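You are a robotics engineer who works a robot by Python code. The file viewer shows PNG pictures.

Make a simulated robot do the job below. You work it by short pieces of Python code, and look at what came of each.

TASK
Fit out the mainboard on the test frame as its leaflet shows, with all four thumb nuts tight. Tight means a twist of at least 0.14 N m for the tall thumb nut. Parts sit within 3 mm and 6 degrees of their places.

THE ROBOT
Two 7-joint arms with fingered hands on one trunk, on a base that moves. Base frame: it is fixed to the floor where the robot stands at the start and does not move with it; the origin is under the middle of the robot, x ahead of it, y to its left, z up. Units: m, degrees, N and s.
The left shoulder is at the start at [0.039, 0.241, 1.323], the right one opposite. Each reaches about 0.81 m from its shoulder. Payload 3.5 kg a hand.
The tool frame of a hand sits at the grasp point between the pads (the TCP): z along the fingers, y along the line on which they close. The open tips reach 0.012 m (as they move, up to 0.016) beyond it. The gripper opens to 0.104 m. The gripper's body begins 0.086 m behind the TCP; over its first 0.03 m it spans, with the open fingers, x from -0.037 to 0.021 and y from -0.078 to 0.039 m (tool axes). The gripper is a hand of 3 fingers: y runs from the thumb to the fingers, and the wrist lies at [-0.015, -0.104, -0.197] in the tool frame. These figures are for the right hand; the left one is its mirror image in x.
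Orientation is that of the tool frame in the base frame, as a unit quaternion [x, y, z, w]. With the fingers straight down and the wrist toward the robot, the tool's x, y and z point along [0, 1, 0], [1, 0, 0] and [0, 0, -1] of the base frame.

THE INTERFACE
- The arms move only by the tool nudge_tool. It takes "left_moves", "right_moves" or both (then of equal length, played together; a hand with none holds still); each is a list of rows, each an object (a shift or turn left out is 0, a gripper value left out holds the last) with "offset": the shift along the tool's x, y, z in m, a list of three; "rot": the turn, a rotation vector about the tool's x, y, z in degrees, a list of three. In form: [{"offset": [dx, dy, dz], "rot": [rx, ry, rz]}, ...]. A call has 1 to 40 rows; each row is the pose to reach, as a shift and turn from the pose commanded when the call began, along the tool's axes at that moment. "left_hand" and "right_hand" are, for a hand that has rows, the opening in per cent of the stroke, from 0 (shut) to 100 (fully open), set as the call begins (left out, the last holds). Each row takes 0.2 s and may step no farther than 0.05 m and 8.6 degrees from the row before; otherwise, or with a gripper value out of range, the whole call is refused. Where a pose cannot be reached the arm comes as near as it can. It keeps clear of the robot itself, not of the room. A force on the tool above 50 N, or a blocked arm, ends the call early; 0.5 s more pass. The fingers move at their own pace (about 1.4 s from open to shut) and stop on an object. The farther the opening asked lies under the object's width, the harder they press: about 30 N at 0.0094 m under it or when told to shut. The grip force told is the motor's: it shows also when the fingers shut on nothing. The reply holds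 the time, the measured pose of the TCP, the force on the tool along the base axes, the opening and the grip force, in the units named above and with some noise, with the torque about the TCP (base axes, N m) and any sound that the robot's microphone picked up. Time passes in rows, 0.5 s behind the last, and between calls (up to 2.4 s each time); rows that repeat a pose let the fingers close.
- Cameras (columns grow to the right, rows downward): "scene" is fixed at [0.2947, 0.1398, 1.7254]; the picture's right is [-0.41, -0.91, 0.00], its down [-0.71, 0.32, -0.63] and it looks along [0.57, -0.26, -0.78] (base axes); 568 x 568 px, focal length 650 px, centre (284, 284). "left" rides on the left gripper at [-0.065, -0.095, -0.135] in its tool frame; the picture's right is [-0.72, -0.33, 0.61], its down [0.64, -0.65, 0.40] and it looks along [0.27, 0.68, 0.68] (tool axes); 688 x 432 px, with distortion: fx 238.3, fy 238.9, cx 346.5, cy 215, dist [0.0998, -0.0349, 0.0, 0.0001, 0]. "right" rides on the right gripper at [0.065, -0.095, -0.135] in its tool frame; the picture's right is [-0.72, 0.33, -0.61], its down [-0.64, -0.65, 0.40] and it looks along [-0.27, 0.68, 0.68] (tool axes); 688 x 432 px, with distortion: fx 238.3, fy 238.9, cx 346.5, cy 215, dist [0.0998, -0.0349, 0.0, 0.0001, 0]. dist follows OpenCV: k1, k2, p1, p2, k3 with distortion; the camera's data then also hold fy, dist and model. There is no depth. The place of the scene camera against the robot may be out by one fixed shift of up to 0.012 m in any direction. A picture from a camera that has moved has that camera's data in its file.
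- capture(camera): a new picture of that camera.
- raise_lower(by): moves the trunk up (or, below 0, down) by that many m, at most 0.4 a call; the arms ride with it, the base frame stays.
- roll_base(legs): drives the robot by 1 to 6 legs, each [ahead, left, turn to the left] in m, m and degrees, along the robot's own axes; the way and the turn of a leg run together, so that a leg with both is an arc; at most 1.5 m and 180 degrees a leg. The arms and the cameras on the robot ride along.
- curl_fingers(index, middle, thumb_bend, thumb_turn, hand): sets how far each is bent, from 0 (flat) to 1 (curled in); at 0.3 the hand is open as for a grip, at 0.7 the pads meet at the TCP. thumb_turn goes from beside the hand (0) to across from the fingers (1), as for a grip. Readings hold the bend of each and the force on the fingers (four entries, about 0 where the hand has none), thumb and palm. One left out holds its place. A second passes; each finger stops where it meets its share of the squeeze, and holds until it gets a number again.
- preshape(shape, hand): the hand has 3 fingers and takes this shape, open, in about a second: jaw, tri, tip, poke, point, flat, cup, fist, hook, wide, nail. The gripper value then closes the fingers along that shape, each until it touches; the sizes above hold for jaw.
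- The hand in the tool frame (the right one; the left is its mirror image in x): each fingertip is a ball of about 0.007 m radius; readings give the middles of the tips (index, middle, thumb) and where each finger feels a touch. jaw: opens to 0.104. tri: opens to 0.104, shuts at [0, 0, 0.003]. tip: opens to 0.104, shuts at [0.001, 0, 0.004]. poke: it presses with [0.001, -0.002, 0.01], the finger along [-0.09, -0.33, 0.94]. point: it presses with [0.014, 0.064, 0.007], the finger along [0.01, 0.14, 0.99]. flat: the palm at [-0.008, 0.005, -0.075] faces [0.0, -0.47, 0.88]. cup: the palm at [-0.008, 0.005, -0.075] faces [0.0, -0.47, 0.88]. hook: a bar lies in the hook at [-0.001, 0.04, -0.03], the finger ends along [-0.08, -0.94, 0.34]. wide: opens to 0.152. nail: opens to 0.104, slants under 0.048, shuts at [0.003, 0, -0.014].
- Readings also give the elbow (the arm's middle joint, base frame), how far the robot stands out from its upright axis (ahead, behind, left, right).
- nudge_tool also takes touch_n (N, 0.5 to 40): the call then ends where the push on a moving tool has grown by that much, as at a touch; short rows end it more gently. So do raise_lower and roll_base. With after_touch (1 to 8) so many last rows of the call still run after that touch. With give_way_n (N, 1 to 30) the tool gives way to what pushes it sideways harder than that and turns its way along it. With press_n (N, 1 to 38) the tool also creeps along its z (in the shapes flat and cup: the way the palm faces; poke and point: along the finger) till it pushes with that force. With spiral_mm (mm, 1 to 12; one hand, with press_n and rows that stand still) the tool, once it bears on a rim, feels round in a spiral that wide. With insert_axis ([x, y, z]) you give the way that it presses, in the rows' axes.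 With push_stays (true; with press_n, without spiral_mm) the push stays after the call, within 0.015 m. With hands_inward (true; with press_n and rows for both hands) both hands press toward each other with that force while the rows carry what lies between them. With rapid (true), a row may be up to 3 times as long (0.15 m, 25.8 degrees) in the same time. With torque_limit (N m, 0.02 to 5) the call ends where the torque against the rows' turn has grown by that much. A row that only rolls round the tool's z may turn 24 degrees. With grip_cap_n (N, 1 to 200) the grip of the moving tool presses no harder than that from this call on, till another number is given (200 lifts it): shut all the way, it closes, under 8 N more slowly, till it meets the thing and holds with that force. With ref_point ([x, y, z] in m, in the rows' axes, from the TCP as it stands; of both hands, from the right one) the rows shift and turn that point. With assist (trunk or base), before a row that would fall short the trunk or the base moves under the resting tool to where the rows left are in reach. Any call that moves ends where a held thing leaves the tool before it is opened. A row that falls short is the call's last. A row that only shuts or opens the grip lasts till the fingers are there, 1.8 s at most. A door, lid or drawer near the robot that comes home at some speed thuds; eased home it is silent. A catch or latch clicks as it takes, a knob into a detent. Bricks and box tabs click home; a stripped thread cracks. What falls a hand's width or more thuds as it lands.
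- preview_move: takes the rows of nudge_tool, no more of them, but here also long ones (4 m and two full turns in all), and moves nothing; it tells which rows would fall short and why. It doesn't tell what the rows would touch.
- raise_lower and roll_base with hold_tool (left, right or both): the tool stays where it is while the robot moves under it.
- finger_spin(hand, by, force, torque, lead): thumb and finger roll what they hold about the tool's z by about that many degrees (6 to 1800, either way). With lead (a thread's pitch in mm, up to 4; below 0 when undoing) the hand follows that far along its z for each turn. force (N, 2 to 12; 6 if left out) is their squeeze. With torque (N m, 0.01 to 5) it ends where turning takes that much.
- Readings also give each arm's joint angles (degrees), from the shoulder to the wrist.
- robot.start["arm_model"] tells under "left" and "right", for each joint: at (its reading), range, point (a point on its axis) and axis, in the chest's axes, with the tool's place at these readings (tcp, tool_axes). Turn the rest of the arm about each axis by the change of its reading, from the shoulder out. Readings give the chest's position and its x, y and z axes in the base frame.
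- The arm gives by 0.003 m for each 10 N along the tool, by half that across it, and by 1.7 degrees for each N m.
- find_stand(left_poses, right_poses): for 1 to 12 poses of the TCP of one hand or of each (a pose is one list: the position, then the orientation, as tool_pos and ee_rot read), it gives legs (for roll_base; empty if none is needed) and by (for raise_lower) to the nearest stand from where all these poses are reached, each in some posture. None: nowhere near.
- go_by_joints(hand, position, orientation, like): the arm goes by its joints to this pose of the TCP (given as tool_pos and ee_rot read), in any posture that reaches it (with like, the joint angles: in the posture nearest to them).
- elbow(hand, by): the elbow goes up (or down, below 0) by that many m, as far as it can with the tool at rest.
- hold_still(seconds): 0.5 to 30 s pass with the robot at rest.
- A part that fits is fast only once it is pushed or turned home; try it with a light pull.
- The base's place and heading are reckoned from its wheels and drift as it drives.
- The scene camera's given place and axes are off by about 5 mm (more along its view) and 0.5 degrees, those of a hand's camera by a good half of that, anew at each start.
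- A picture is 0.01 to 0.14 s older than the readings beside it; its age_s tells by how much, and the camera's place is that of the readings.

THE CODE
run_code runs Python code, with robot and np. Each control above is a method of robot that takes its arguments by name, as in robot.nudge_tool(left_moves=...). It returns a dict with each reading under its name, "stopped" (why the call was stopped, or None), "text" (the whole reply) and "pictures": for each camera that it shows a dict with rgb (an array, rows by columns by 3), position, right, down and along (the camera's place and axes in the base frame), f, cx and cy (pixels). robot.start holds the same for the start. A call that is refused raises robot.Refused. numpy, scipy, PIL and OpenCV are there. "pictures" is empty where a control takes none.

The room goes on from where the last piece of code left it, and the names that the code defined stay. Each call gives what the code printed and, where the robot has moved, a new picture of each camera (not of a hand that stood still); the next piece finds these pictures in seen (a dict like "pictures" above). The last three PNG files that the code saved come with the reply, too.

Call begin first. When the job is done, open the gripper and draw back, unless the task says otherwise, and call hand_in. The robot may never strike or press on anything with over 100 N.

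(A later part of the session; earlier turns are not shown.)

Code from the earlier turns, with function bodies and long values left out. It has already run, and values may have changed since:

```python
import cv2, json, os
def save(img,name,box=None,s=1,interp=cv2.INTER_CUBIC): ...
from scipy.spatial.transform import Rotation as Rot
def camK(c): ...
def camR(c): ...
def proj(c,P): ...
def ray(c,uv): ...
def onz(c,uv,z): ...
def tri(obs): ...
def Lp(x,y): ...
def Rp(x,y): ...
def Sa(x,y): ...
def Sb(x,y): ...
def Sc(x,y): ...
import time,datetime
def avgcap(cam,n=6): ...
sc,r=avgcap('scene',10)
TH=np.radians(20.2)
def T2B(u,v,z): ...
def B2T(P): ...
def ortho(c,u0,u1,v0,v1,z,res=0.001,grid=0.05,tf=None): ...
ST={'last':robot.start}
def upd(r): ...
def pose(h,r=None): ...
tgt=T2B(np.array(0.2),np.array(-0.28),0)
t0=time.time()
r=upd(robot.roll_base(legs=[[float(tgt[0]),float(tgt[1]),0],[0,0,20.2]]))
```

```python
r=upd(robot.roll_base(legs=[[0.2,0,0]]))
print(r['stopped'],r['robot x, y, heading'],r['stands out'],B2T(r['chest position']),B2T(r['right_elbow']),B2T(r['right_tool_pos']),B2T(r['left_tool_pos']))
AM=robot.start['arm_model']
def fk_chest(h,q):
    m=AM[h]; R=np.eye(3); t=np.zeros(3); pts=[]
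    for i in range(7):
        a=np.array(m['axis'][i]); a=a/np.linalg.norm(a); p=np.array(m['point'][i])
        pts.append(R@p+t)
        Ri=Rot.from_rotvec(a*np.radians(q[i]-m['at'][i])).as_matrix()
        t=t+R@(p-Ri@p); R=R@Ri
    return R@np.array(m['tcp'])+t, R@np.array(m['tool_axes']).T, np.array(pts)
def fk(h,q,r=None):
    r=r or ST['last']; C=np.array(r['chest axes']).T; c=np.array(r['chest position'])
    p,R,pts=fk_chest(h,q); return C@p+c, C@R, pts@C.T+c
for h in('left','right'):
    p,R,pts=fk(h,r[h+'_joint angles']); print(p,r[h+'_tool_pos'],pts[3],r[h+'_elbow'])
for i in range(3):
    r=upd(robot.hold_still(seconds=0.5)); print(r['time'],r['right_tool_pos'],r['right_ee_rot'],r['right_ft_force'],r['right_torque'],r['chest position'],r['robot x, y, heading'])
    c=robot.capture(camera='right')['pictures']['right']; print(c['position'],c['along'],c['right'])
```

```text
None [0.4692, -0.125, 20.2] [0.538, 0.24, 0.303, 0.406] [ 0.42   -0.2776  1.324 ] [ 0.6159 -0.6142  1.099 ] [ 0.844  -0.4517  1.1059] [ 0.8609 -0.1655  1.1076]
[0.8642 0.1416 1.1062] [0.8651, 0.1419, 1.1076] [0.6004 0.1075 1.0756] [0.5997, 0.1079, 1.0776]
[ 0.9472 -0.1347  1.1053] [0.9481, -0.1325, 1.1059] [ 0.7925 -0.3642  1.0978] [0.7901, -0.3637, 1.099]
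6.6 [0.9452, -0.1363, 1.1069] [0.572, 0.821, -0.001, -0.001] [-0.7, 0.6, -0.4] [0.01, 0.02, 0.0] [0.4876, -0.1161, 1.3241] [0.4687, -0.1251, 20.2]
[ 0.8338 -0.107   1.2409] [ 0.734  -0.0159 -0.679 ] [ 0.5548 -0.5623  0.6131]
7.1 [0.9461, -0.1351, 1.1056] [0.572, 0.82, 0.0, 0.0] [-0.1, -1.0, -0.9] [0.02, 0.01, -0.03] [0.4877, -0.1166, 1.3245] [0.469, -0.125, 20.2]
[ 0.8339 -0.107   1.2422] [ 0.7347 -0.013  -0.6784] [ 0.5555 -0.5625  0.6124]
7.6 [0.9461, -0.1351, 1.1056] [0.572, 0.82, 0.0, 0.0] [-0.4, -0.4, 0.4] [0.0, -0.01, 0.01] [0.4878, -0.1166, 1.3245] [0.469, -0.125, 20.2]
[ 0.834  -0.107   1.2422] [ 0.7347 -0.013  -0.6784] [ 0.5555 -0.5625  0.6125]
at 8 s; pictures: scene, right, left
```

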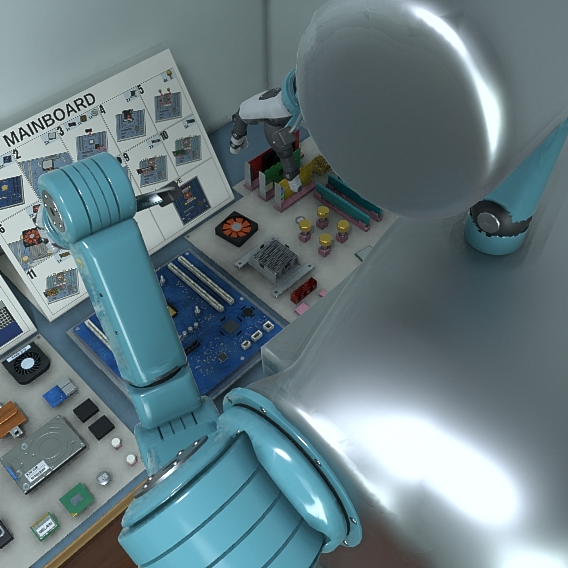

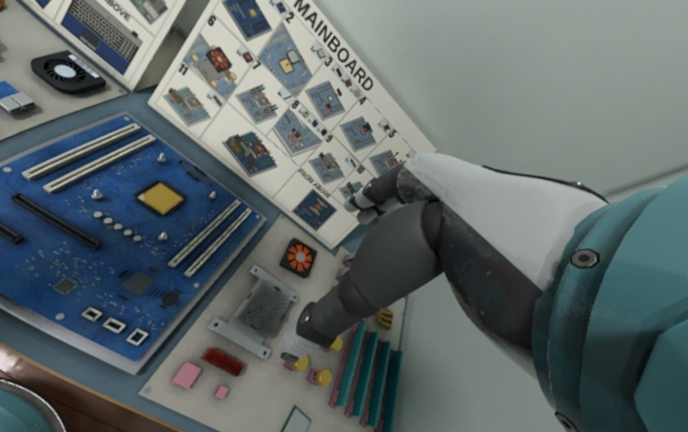

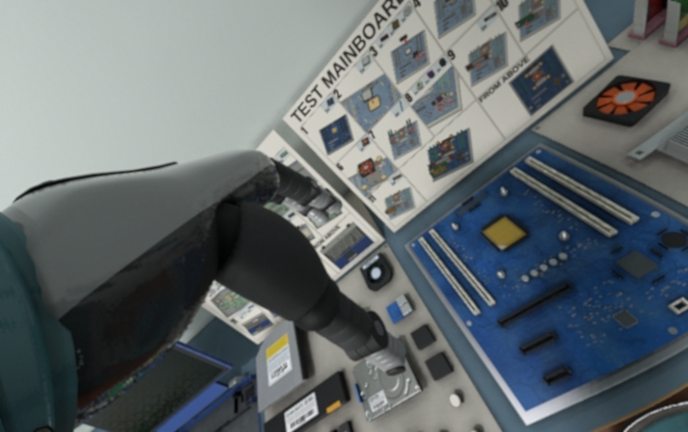

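```python
import pickle
RT=Rot.from_euler('z',TH)   # table axes -> base axes
def Rdown(psi,pitch=0,roll=0):
    # table frame; psi = heading of tool y; pitch>0: fingers lean toward +y(tool); roll>0: fingers lean toward +x(tool)
    R0=Rot.from_matrix(np.array([[0,1,0],[1,0,0],[0,0,-1.]]).T)
    return Rot.from_euler('z',psi,degrees=True)*R0*Rot.from_euler('x',-pitch,degrees=True)*Rot.from_euler('y',roll,degrees=True)
def tpose(h,r=None):
    p,R=pose(h,r); return RT.inv().apply(p), RT.inv()*R
def mkrows(p0,R0,wps,step=0.03,astep=6.5):
    rows=[]; pa,Ra=p0,R0
    for pb,Rb in wps:
        pb=np.array(pb,float); rv=(Ra.inv()*Rb).as_rotvec()
        n=max(1,int(np.ceil(max(np.linalg.norm(pb-pa)/step,np.degrees(np.linalg.norm(rv))/astep))))
        for i in range(1,n+1):
            p=pa+(pb-pa)*i/n; R=Ra*Rot.from_rotvec(rv*i/n)
            rows.append({'offset':[float(x) for x in R0.inv().apply(p-p0)],'rot':[float(x) for x in np.degrees((R0.inv()*R).as_rotvec())]})
        pa,Ra=pb,Rb
    return rows
def handpts(h):
    s=1 if h=='right' else -1
    P=[[x*s,y,z] for x in(-0.028,0.024) for y in(-0.068,0.074) for z in(-0.06,0.012)]
    P+=[[x*s,y,z] for x in(-0.037,0.021) for y in(-0.078,0.039) for z in(-0.116,-0.086)]
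    P+=[[s*0.085,-0.095,-0.135],[s*0.065,-0.095,-0.115],[s*0.065,-0.075,-0.135]]
    return np.array(P)
LEAF_N=np.array([-0.85,0,0.527]); LEAF_P=np.array([1.07,0,0.82]); WALL=-0.835
def clear(h,p,R):
    Q=R.apply(handpts(h))+p
    dl=((Q-LEAF_P)@LEAF_N); m=(Q[:,1]>-0.6)&(Q[:,2]<1.11)
    return dict(leaf=round(float(dl[m].min()),3) if m.any() else 9, wall=round(float(Q[:,1].min()-WALL),3), low=round(float(Q[:,2].min()),3))
def brief(h,r=None):
    r=r or ST['last']; p,R=tpose(h,r); M=R.as_matrix()
    psi=np.degrees(np.arctan2(M[1,1],M[0,1]))
    return '%s p=%s psi=%.1f zax=%s F=%s T=%s open=%.4f gf=%.1f elb=%s q=%s stop=%s'%(h[0],np.round(p,4),psi,np.round(M[:,2],3),np.round(RT.inv().apply(r[h+'_ft_force']),1),np.round(RT.inv().apply(r[h+'_torque']),2),r[h+'_opening'],r[h+'_grasp_force'],np.round(B2T(r[h+'_elbow']),2),[int(x) for x in r[h+'_joint angles']],r.get('stopped'))
def go(h,p=None,R=None,via=(),step=0.03,astep=6.5,hand=None,check=True,quiet=False,hold=1,**kw):
    p0,R0=tpose(h)
    p=p0 if p is None else np.array(p,float); R=R0 if R is None else R
    rows=mkrows(p0,R0,list(via)+[(p,R)],step,astep)
    if check:
        pv=robot.preview_move(**{h+'_moves':rows[:40]})
        ST['pv']=pv
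        if not pv_ok(pv):
            print('PREVIEW:',pv['text']); raise RuntimeError('preview')
    rows=rows+[rows[-1]]*hold
    if len(rows)>40: raise RuntimeError('too many rows %d'%len(rows))
    a={h+'_moves':rows}
    if hand is not None: a[h+'_hand']=hand
    r=upd(robot.nudge_tool(**a,**kw))
    if not quiet or r['stopped']: print(brief(h,r))
    return r
p0,R0=tpose('right')
tp=np.array([1.02,-0.40,1.06]); tR=Rdown(-15,20)
print(clear('right',tp,tR))
pv=robot.preview_move(right_moves=mkrows(p0,R0,[(tp,tR)])); print(pv)
pv=robot.preview_move(right_moves=mkrows(p0,R0,[(tp+[0.3,0,0],tR)])); print(pv)
```

```text
{'leaf': 0.111, 'wall': 0.389, 'low': 1.025}
{'stopped': None, 'text': 'every row is in reach\nright fingertips at the last pose, as now bent (base frame): [[1.149, -0.012, 1.078], [1.152, -0.029, 1.078], [1.04, -0.028, 1.039]]', 'every row is in reach': '', 'right fingertips at the last pose, as now bent (base frame)': [[1.149, -0.012, 1.078], [1.152, -0.029, 1.078], [1.04, -0.028, 1.039]], 'pictures': {}}
{'stopped': None, 'text': 'right hand would fall short: row 12, 13, 14, 15, 16, 17 (row 12: the arm is stretched; short by 0.028 m and 1.0 degrees; no clear posture reaches the last pose from here; it does with the base 0.2 m ahead and 0.0 to the left and the trunk moved by -0.15; with assist the robot looks for a place from which the rows are in reach)\nright fingertips at the last pose, as now bent (base frame): [[1.431, 0.092, 1.078], [1.433, 0.075, 1.077], [1.321, 0.076, 1.039]]', 'right hand would fall short': 'row 12, 13, 14, 15, 16, 17 (row 12: the arm is stretched; short by 0.028 m and 1.0 degrees; no clear posture reaches the last pose from here; it does with the base 0.2 m ahead and 0.0 to the left and the trunk moved by -0.15; with assist the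 robot looks for a place from which the rows are in reach)', 'right fingertips at the last pose, as now bent (base frame)': [[1.431, 0.092, 1.078], [1.433, 0.075, 1.077], [1.321, 0.076, 1.039]], 'pictures': {}}
at 8 s; pictures: scene
```

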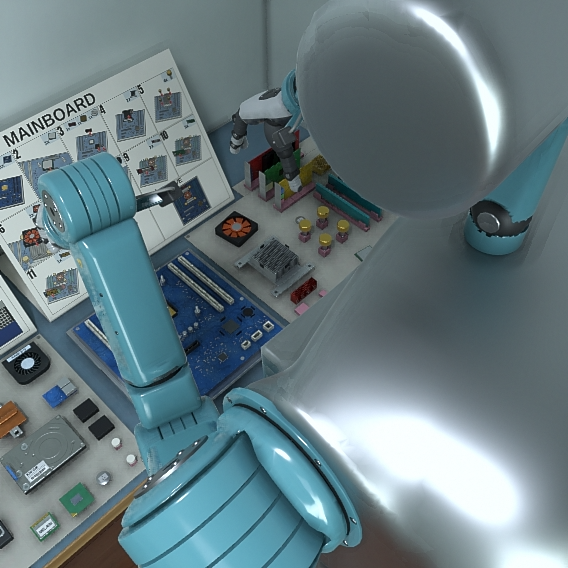

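```python
def pv_ok(pv): return 'every row is in reach' in pv['text']
VIEWS=[]
def tcam(c):
    d=dict(c)
    for k in('position','right','down','along'): d[k]=RT.inv().apply(np.array(c[k],float))
    return d
STAND=[0]
def snap(h,n=4,tag=''):
    r=upd(robot.hold_still(seconds=0.5))
    c,_=avgcap(h,n); c.pop('f32'); c=tcam(c)
    c['hand']=h; c['tag']=tag; c['stand']=STAND[0]; c['r']={k:v for k,v in r.items() if k not in('pictures','text')}
    c['id']=len(VIEWS); VIEWS.append(c)
    os.makedirs('views',exist_ok=True); pickle.dump(c,open('views/v%03d.pkl'%c['id'],'wb'))
    return c
IDT=lambda u,v,z: np.stack([u,v,z+0*u],-1)
c=snap('right',tag='hi'); c=snap('left',tag='hi')
go('left',[0.84,0.03,1.10],Rdown(0))
go('right',tp,tR)
c=snap('right',tag='leaf')
save(c['rgb'],'a.png',None,2)
```

```text
l p=[ 0.8452 -0.0215  1.1023] psi=-0.1 zax=[ 0.001 -0.002 -1.   ] F=[0.5 0.2 0. ] T=[-0.01  0.    0.01] open=0.1035 gf=0.1 elb=[ 0.6  -0.1   1.08] q=[31, -14, 15, 128, -12, -115, -23] stop=None
r p=[ 1.019  -0.3995  1.0602] psi=-14.9 zax=[ 0.324 -0.085 -0.942] F=[ 0.3 -0.2 -0.3] T=[-0.01  0.   -0.03] open=0.1035 gf=0.1 elb=[ 0.66 -0.55  1.12] q=[46, 9, -41, 88, -10, -81, 53] stop=None
at 13 s; pictures: scene, right, left, a.png
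```

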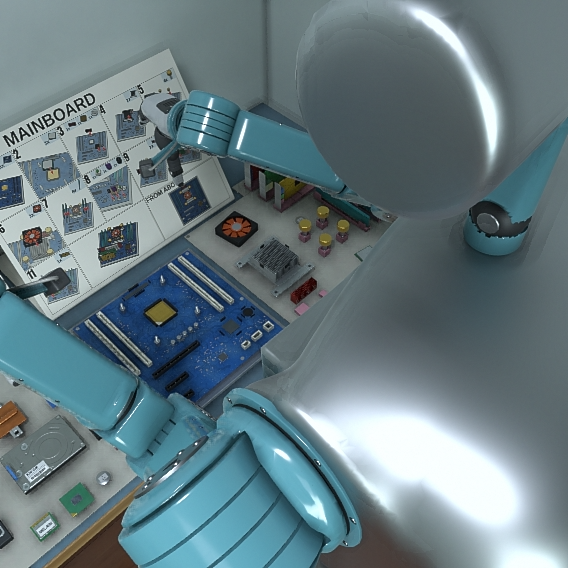

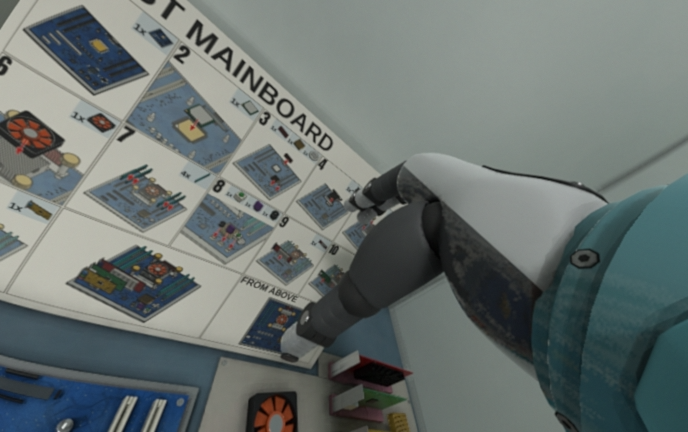

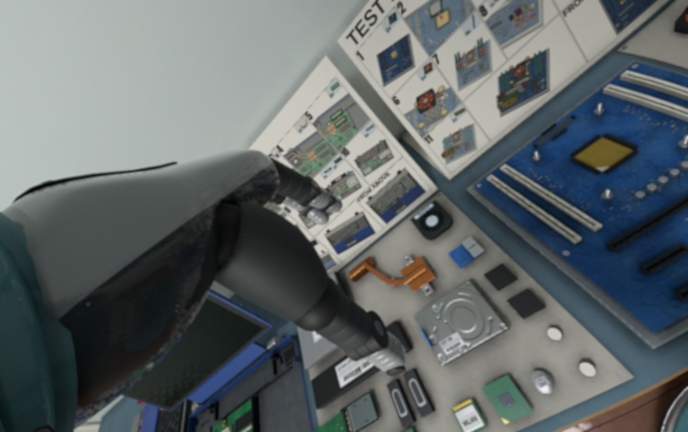

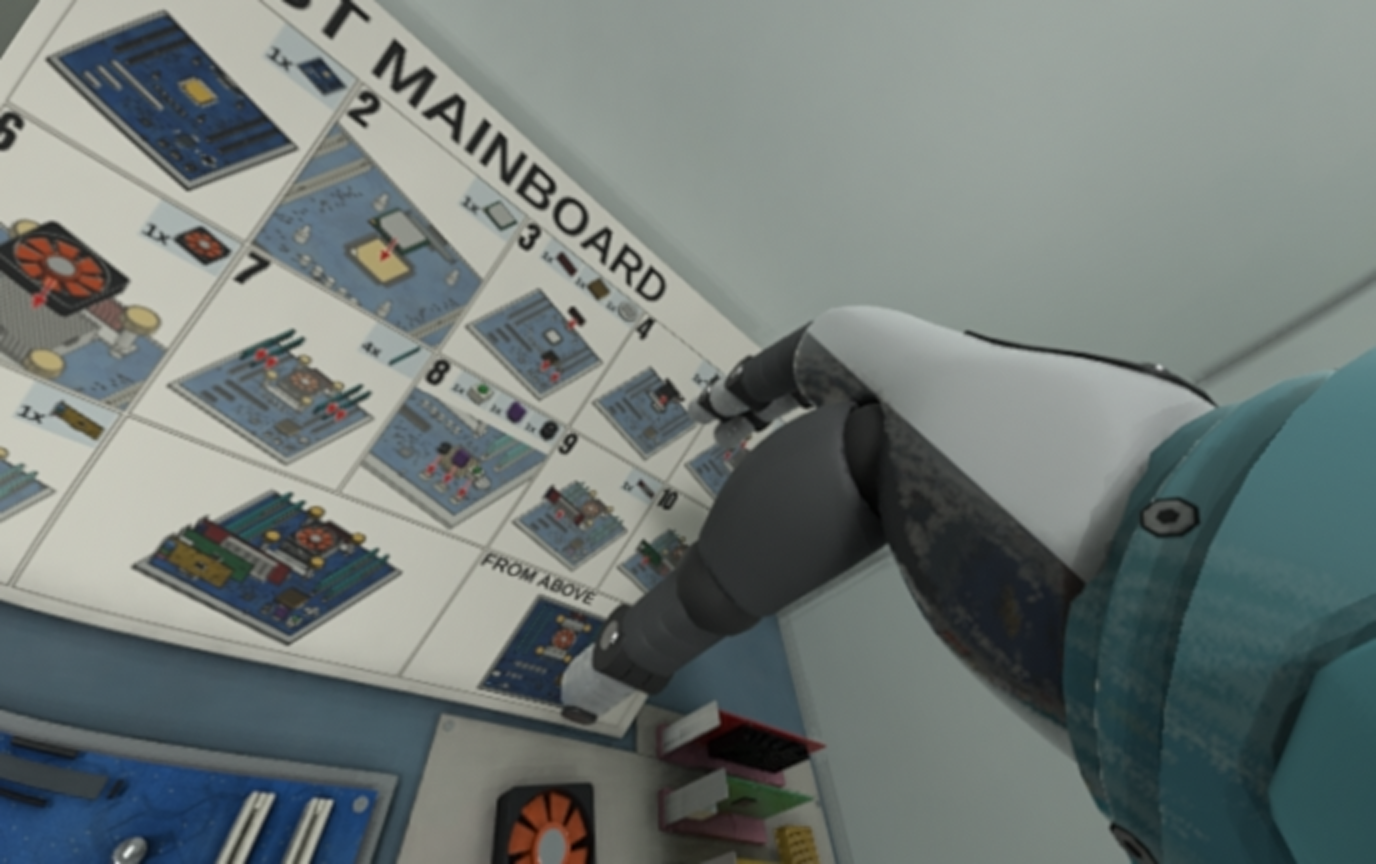

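```python
STD=set(robot.start.keys())|{'right joints allow a turn about the tool\'s z of','left joints allow a turn about the tool\'s z of'}
def extras(r): return {k:v for k,v in r.items() if k not in STD}
_brief=brief
def brief(h,r=None):
    r=r or ST['last']; e=extras(r) if r is not ST['last'] else {}
    return _brief(h,r)+((' '+str(e)) if e else '')
LE=np.array([0.527,0,0.85])
def leaftf(s,v,z): return LEAF_P+s[...,None]*LE+v[...,None]*np.array([0,1,0.])
def leafimg(c,s0=-0.02,s1=0.33,v0=-0.6,v1=-0.12,res=0.0004): return ortho(c,s0,s1,v0,v1,0,res,0,tf=leaftf)
LV=[]
for tp,tR in [([1.11,-0.44,1.04],Rdown(-15,25)),([1.12,-0.54,1.04],Rdown(-15,25)),([1.06,-0.54,0.96],Rdown(-15,25))]:
    print(clear('right',np.array(tp),tR))
    go('right',tp,tR); c=snap('right',6,tag='leaf'); LV.append(c)
for c,n in zip(LV,'abc'): save(leafimg(c),n+'.png')
```

```text
{'leaf': 0.028, 'wall': 0.349, 'low': 1.0}
r p=[ 1.1103 -0.4397  1.042 ] psi=-14.9 zax=[ 0.413 -0.113 -0.904] F=[ 0.6 -0.2 -0.2] T=[-0.01 -0.04  0.02] open=0.1035 gf=0.0 elb=[ 0.69 -0.54  1.16] q=[54, 7, -41, 60, -12, -58, 57] stop=None
{'leaf': 0.02, 'wall': 0.249, 'low': 1.0}
r p=[ 1.1181 -0.5394  1.04  ] psi=-15.0 zax=[ 0.411 -0.11  -0.905] F=[-1.3 -0.3  0.2] T=[0.03 0.03 0.02] open=0.1035 gf=0.0 elb=[ 0.68 -0.59  1.16] q=[53, 17, -37, 62, -4, -50, 49] stop=None
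{'leaf': 0.029, 'wall': 0.249, 'low': 0.92}
r p=[ 1.0583 -0.5418  0.9611] psi=-15.2 zax=[ 0.408 -0.108 -0.907] F=[ 0.  -0.5  0.8] T=[-0.03  0.03  0.  ] open=0.1035 gf=0.0 elb=[ 0.63 -0.61  1.1 ] q=[39, 22, -38, 72, -11, -49, 58] stop=None
at 18 s; pictures: scene, right, a.png, b.png, c.png
```

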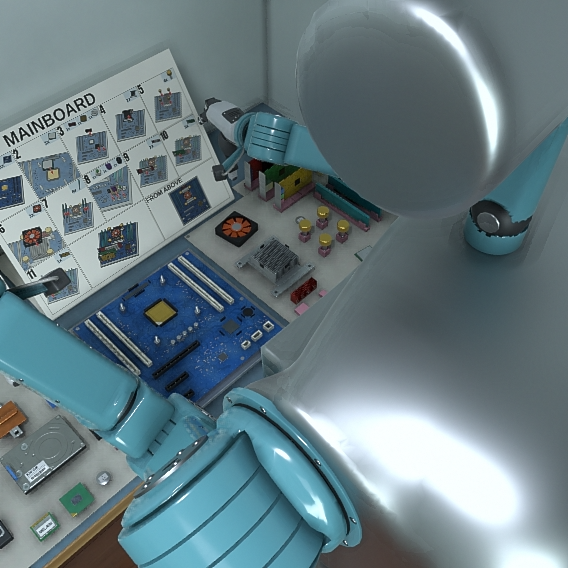

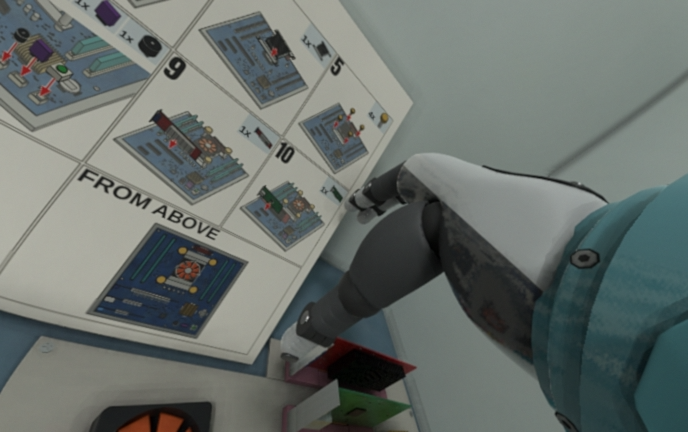

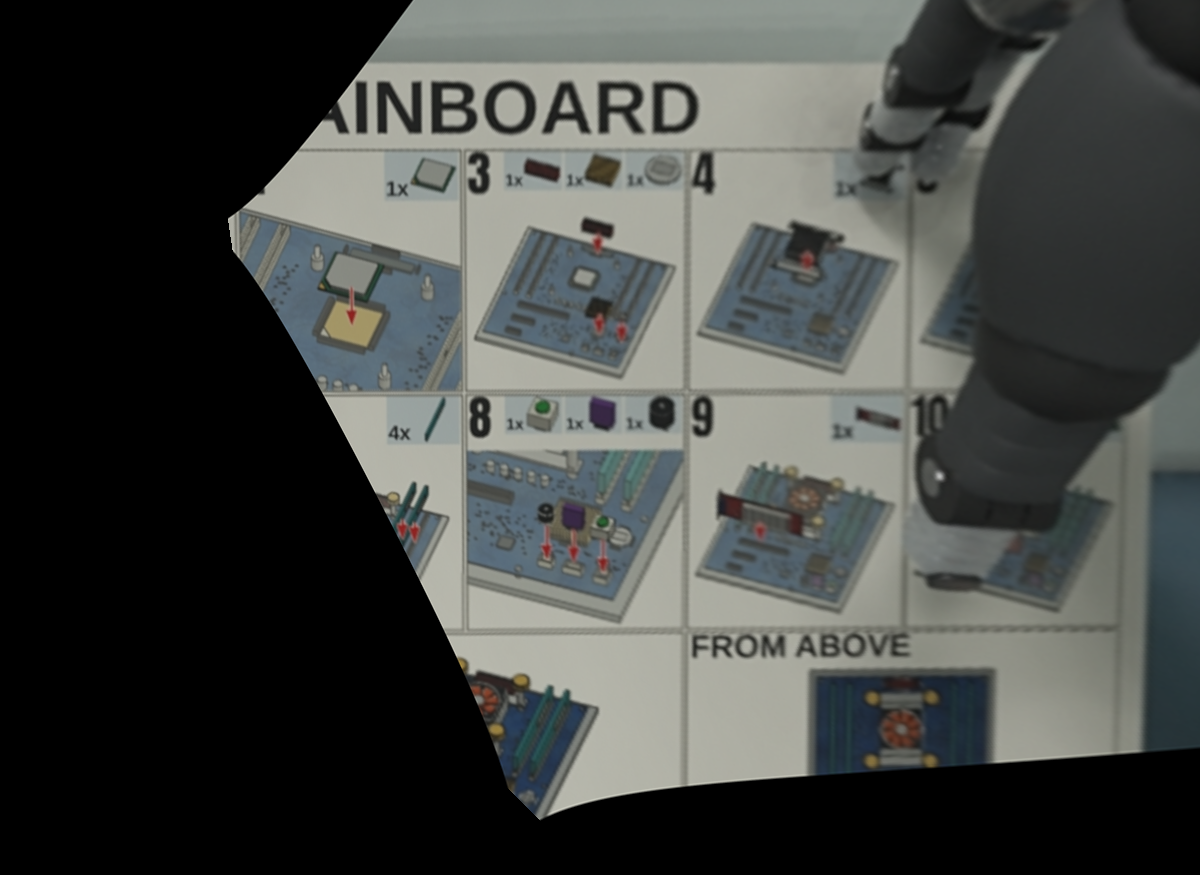

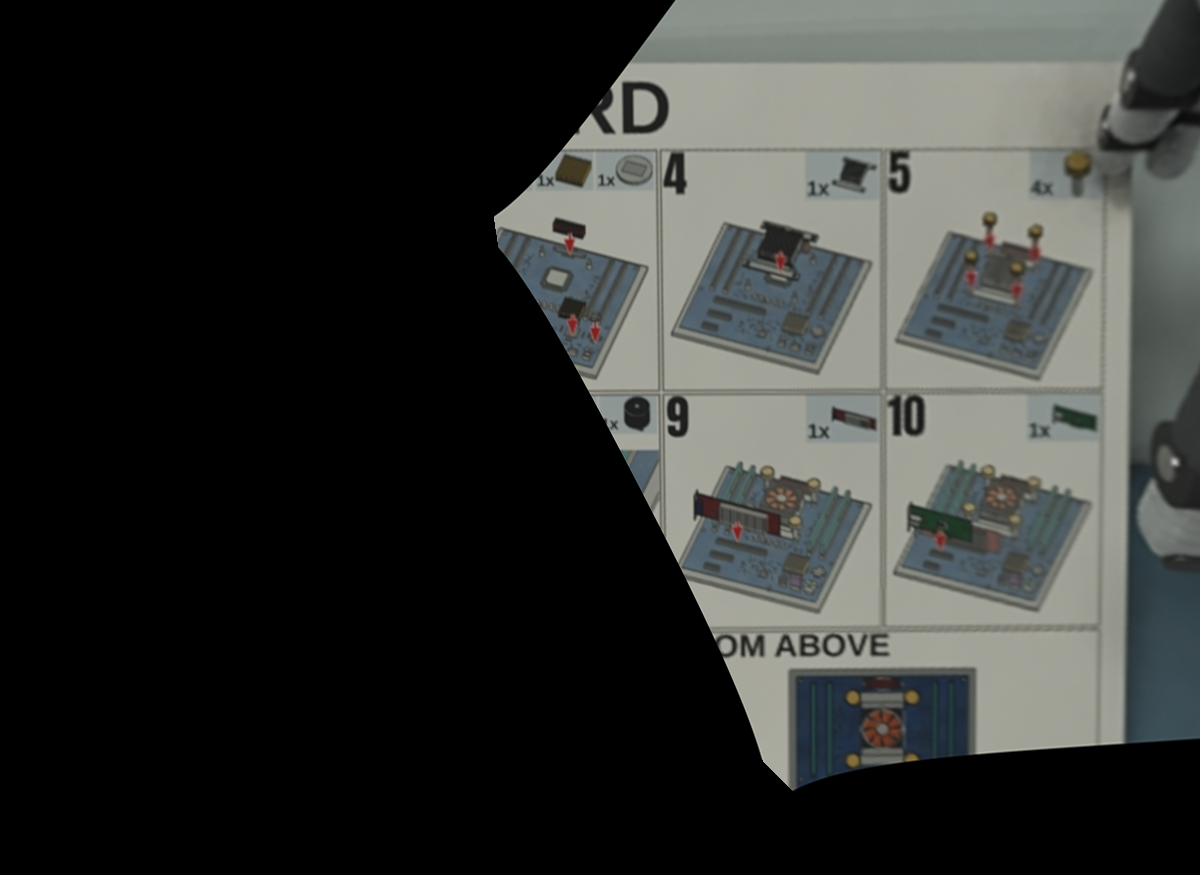

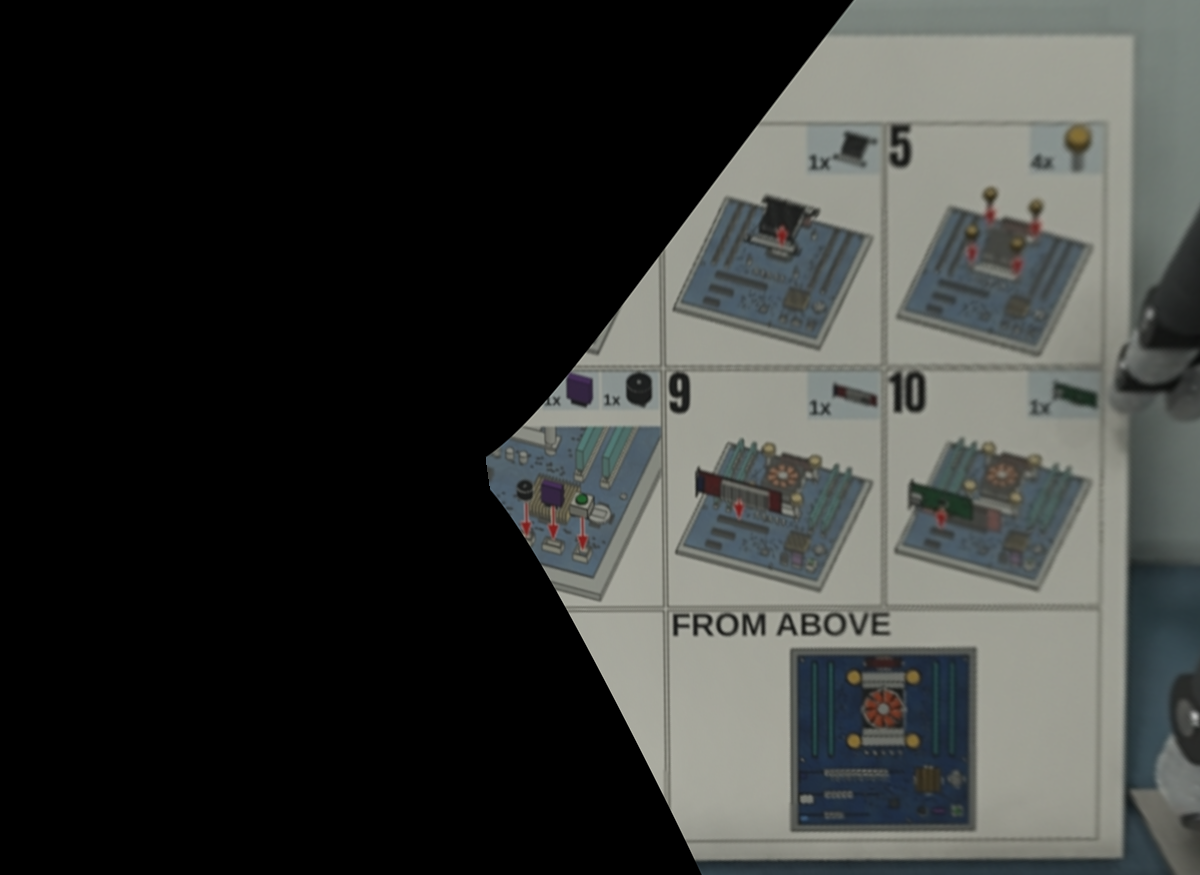

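```python
for c in LV: print(c['r']['right_finger forces'],c['r']['right_ft_force'])
LEAF_P=np.array([1.07,0,0.82])+LEAF_N*0.015
go('right',[1.03,-0.54,1.0],Rdown(-15,25))
LV2=[]
for tp,tR in [([1.03,-0.40,0.96],Rdown(-15,25)),([1.025,-0.30,0.96],Rdown(-15,25)),([1.07,-0.32,1.03],Rdown(-15,25))]:
    print(clear('right',np.array(tp),tR))
    go('right',tp,tR); c=snap('right',6,tag='leaf'); LV2.append(c)
for c,n in zip(LV2,'abc'): save(leafimg(c,-0.01,0.29,-0.5,-0.13,0.0003),n+'.png')
```

```text
[0.1, 0.0, 0.1, 0.0, 0.0, 0.1] [-0.1, -0.2, -0.3]
[0.0, 0.0, 0.0, 0.0, 0.1, 0.0] [0.0, -0.7, 1.2]
[0.1, 0.0, 0.0, 0.0, 0.0, 0.0] [-0.3, -0.7, -0.4]
r p=[ 1.0322 -0.5384  0.9984] psi=-15.2 zax=[ 0.408 -0.108 -0.907] F=[-0.1  0.6  0.1] T=[-0.01  0.   -0.02] open=0.1035 gf=0.1 elb=[ 0.61 -0.64  1.1 ] q=[36, 26, -36, 87, -8, -59, 56] stop=None
{'leaf': 0.039, 'wall': 0.389, 'low': 0.92}
r p=[ 1.0305 -0.3976  0.9583] psi=-14.5 zax=[ 0.406 -0.116 -0.906] F=[-0.1 -0.8 -0.3] T=[-0.01 -0.01  0.03] open=0.1035 gf=0.0 elb=[ 0.63 -0.54  1.09] q=[39, 7, -45, 73, -25, -62, 66] stop=None
{'leaf': 0.043, 'wall': 0.489, 'low': 0.92}
r p=[ 1.0228 -0.3024  0.9621] psi=-15.1 zax=[ 0.408 -0.108 -0.907] F=[ 0.5 -0.8  0.6] T=[-0.   -0.01 -0.02] open=0.1035 gf=0.1 elb=[ 0.65 -0.47  1.11] q=[45, -4, -54, 60, -27, -67, 75] stop=None
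{'leaf': 0.042, 'wall': 0.469, 'low': 0.99}
r p=[ 1.0737 -0.3213  1.0321] psi=-15.0 zax=[ 0.41  -0.108 -0.906] F=[ 0.3 -0.5 -0.6] T=[-0.01  0.    0.04] open=0.1035 gf=0.0 elb=[ 0.7  -0.49  1.17] q=[59, -1, -60, 57, -12, -68, 73] stop=None
at 25 s; pictures: scene, right, a.png, b.png, c.png
```

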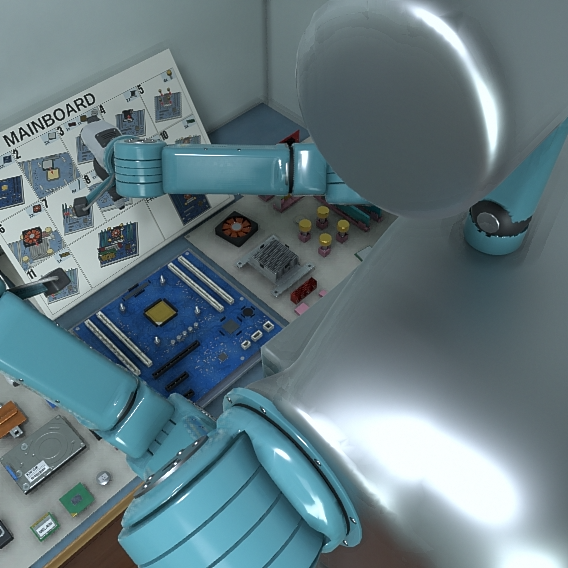

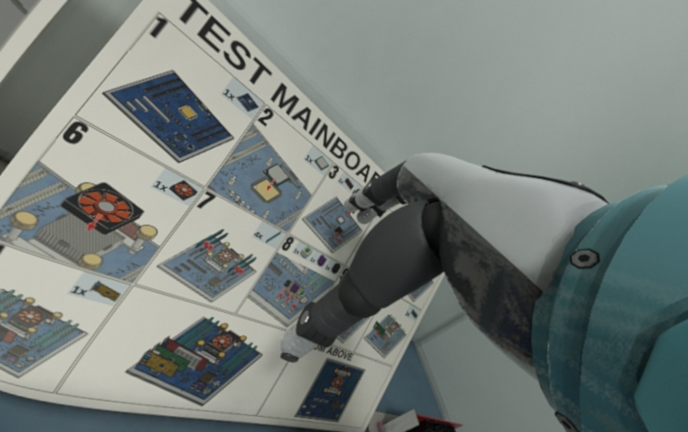

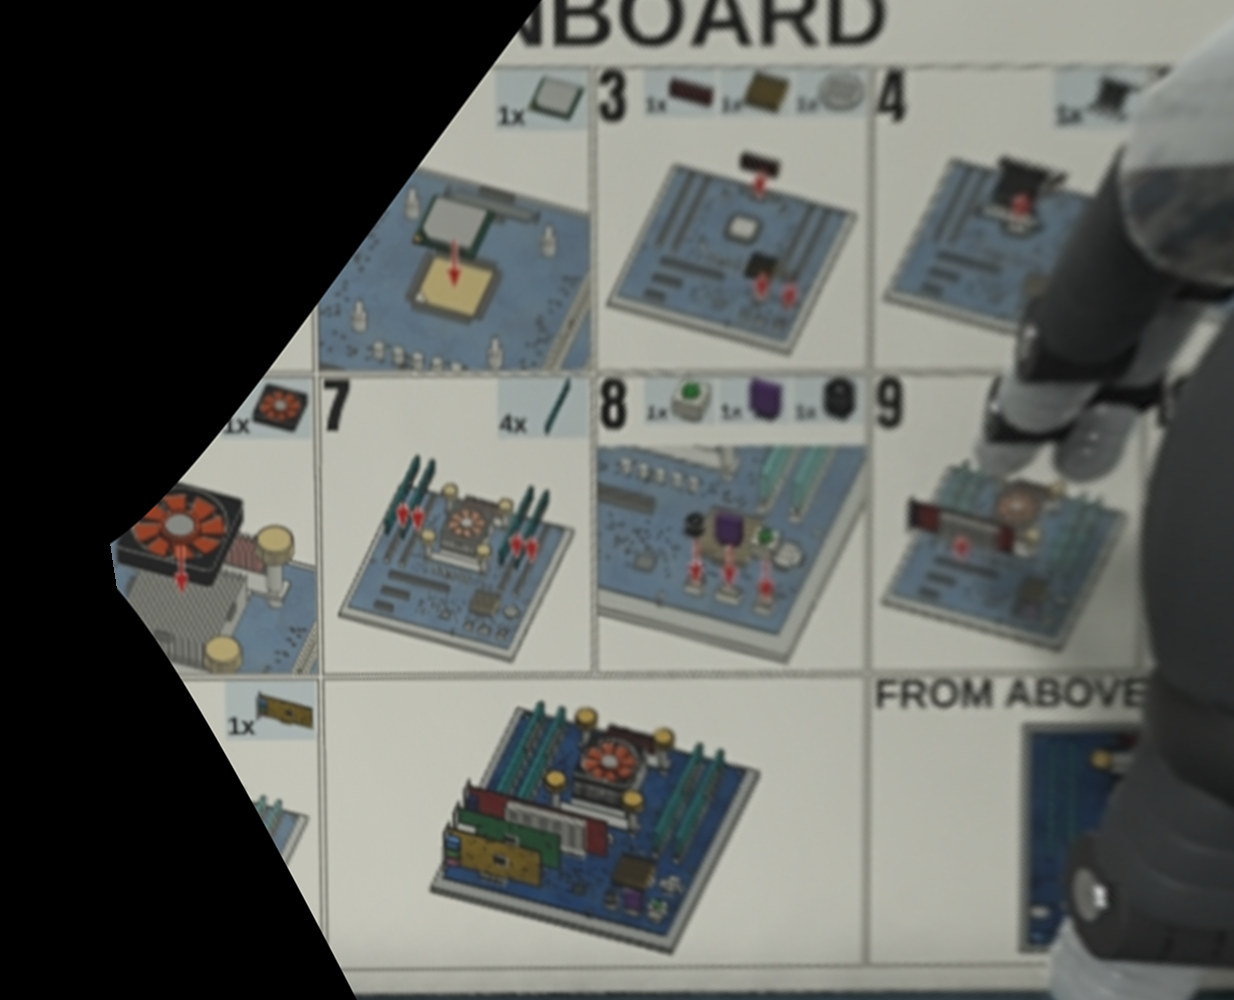

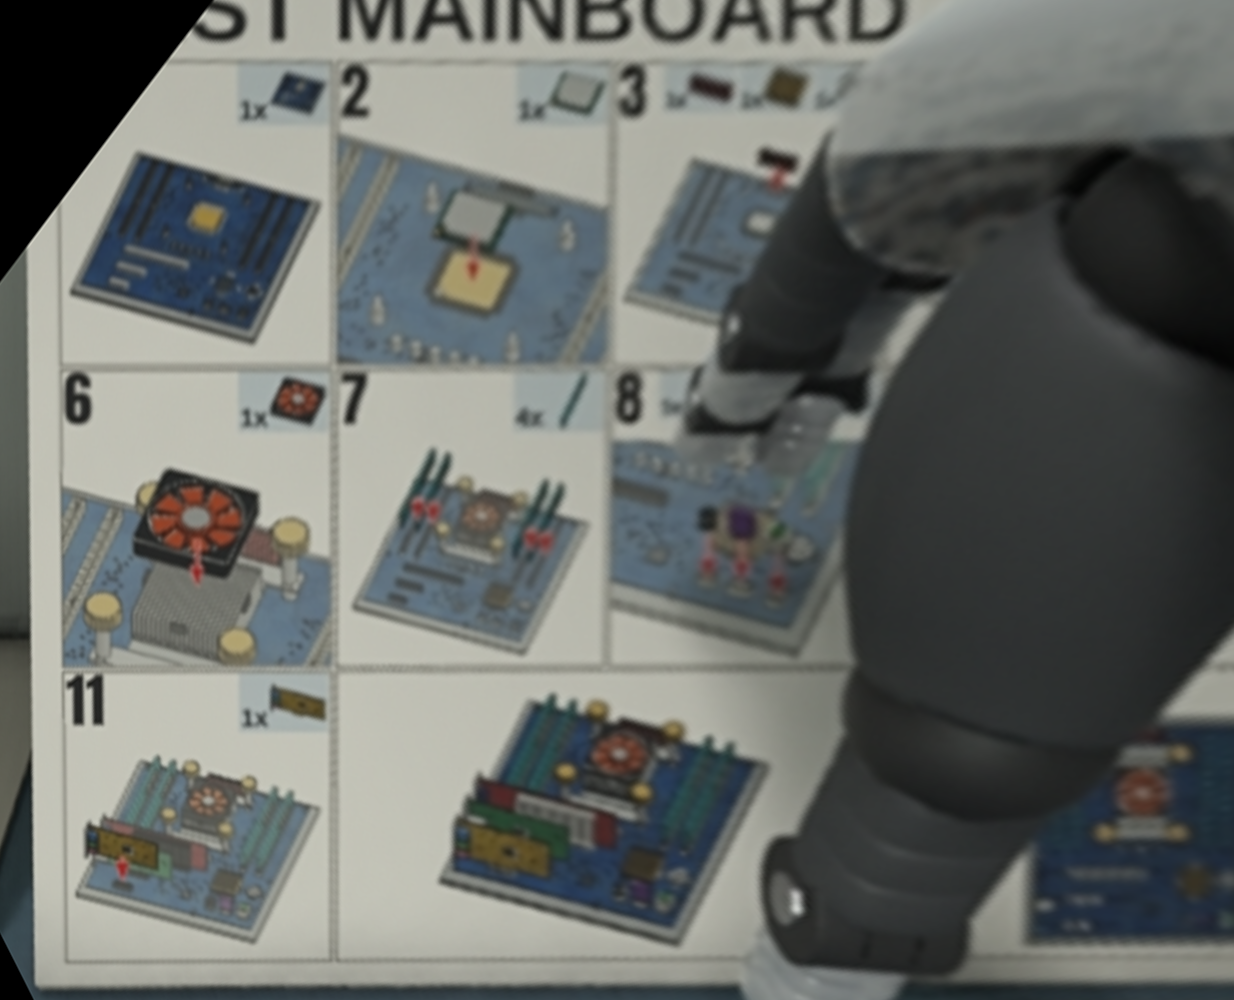

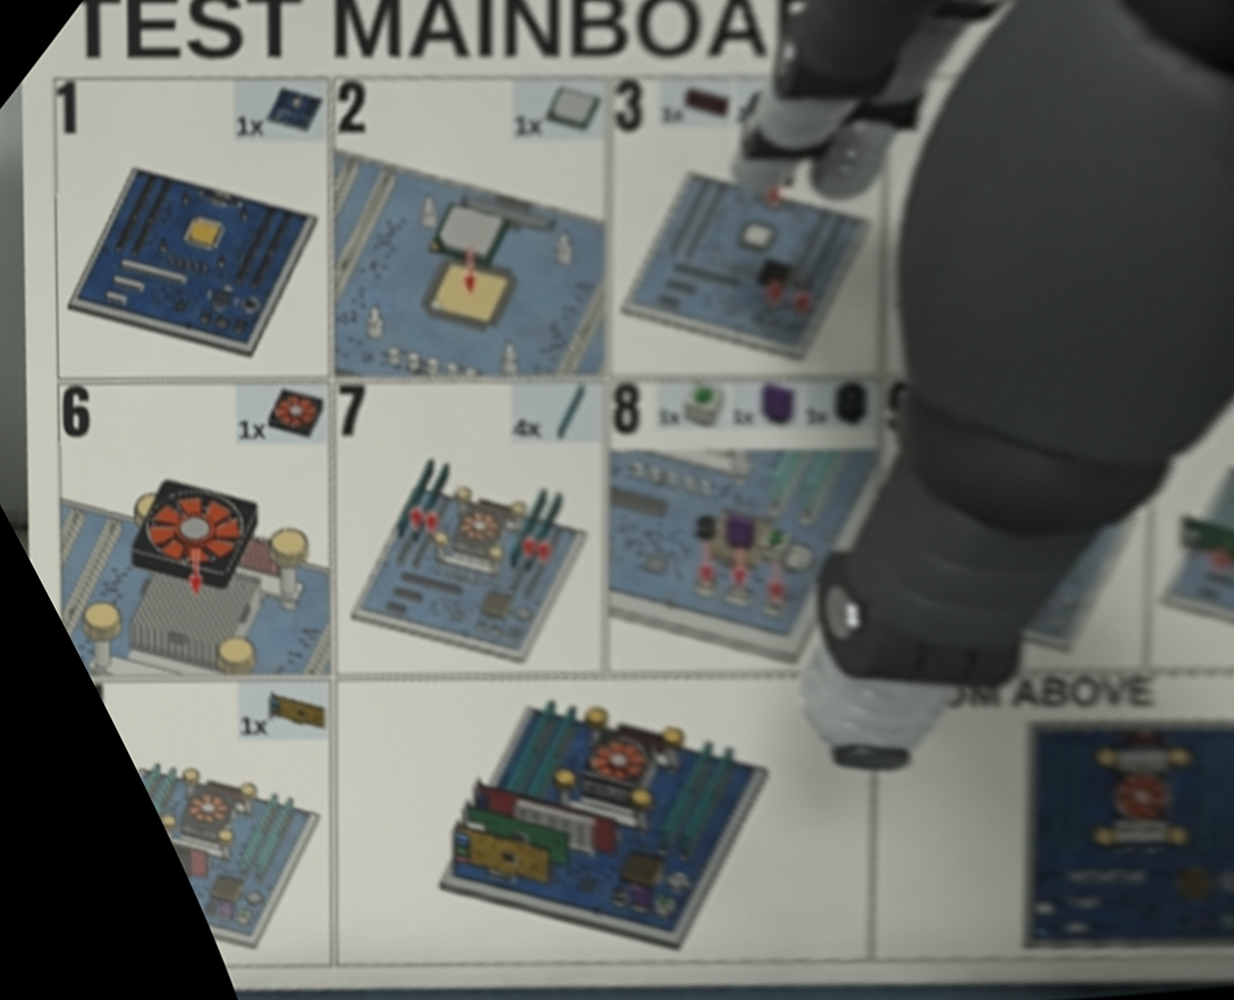

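```python
SV=[]
go('right',[0.95,-0.34,1.0],Rdown(0,10),quiet=True)
for tp,tR in [([0.90,-0.32,0.95],Rdown(0)),([0.98,-0.33,0.93],Rdown(-20)),([0.98,-0.42,0.94],Rdown(20)),([0.86,-0.42,0.93],Rdown(0)),([0.86,-0.36,0.93],Rdown(-45)),([0.90,-0.50,0.95],Rdown(45)),([0.92,-0.56,0.95],Rdown(0)),([1.0,-0.60,0.96],Rdown(-20))]:
    print(clear('right',np.array(tp),tR))
    go('right',tp,tR); c=snap('right',4,tag='scan'); SV.append(c)
def mosaic(ims,n):
    while len(ims)%n: ims=ims+[np.zeros_like(ims[0])]
    return np.vstack([np.hstack(ims[i:i+n]) for i in range(0,len(ims),n)])
save(mosaic([c['rgb'][:,:480] for c in SV],3),'a.png')
```

```text
{'leaf': 0.129, 'wall': 0.478, 'low': 0.938}
r p=[ 0.8991 -0.3186  0.9489] psi=-0.2 zax=[ 0.003  0.002 -1.   ] F=[ 0.3 -0.3  0.6] T=[ 0.02  0.   -0.02] open=0.1035 gf=0.1 elb=[ 0.64 -0.57  1.11] q=[43, 13, -60, 93, 10, -83, 59] stop=None
{'leaf': 0.047, 'wall': 0.453, 'low': 0.918}
r p=[ 0.9796 -0.3286  0.9293] psi=-19.7 zax=[-0.012  0.003 -1.   ] F=[-0.5 -0.4  0.1] T=[0.02 0.   0.  ] open=0.1035 gf=0.1 elb=[ 0.68 -0.5   1.14] q=[51, 0, -56, 62, 5, -79, 69] stop=None
{'leaf': 0.051, 'wall': 0.354, 'low': 0.928}
r p=[ 0.9809 -0.421   0.9391] psi=19.9 zax=[ 0.007 -0.001 -1.   ] F=[ 0.2 -0.1  0.1] T=[ 0.03  0.01 -0.02] open=0.1035 gf=0.1 elb=[ 0.66 -0.62  1.15] q=[50, 26, -56, 77, 37, -57, 23] stop=None
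{'leaf': 0.152, 'wall': 0.378, 'low': 0.918}
r p=[ 0.8603 -0.4212  0.9342] psi=0.1 zax=[-0.    -0.003 -1.   ] F=[ 0.3 -0.  -0.4] T=[-0.01  0.04  0.  ] open=0.1035 gf=0.0 elb=[ 0.59 -0.66  1.1 ] q=[34, 32, -55, 110, 13, -79, 58] stop=None
{'leaf': 0.156, 'wall': 0.403, 'low': 0.918}
r p=[ 0.8583 -0.3585  0.929 ] psi=-44.9 zax=[-0.004  0.007 -1.   ] F=[-0.1  0.  -1. ] T=[-0.06 -0.01  0.04] open=0.1035 gf=0.1 elb=[ 0.61 -0.52  1.08] q=[35, 5, -54, 90, -8, -109, 90] stop=None
{'leaf': 0.13, 'wall': 0.254, 'low': 0.938}
r p=[ 0.9001 -0.5002  0.9503] psi=44.6 zax=[-0.003 -0.005 -1.   ] F=[-0.4  0.9 -1. ] T=[-0.01  0.   -0.02] open=0.1035 gf=0.0 elb=[ 0.6  -0.73  1.18] q=[46, 48, -56, 93, 67, -50, -10] stop=None
{'leaf': 0.112, 'wall': 0.238, 'low': 0.938}
r p=[ 0.9207 -0.5593  0.9506] psi=0.2 zax=[-0.001  0.004 -1.   ] F=[-0.6 -0.6  0.4] T=[0.05 0.   0.  ] open=0.1035 gf=0.1 elb=[ 0.58 -0.73  1.16] q=[40, 48, -50, 98, 33, -61, 44] stop=None
{'leaf': 0.126, 'wall': 0.183, 'low': 0.948}
r p=[ 1.     -0.6015  0.9583] psi=-20.2 zax=[ 0.005 -0.002 -1.   ] F=[ 0.2  0.3 -0.1] T=[ 0.02 -0.02 -0.01] open=0.1035 gf=0.0 elb=[ 0.64 -0.68  1.16] q=[49, 36, -47, 76, 26, -67, 51] stop=None
at 45 s; pictures: scene, right, a.png
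```

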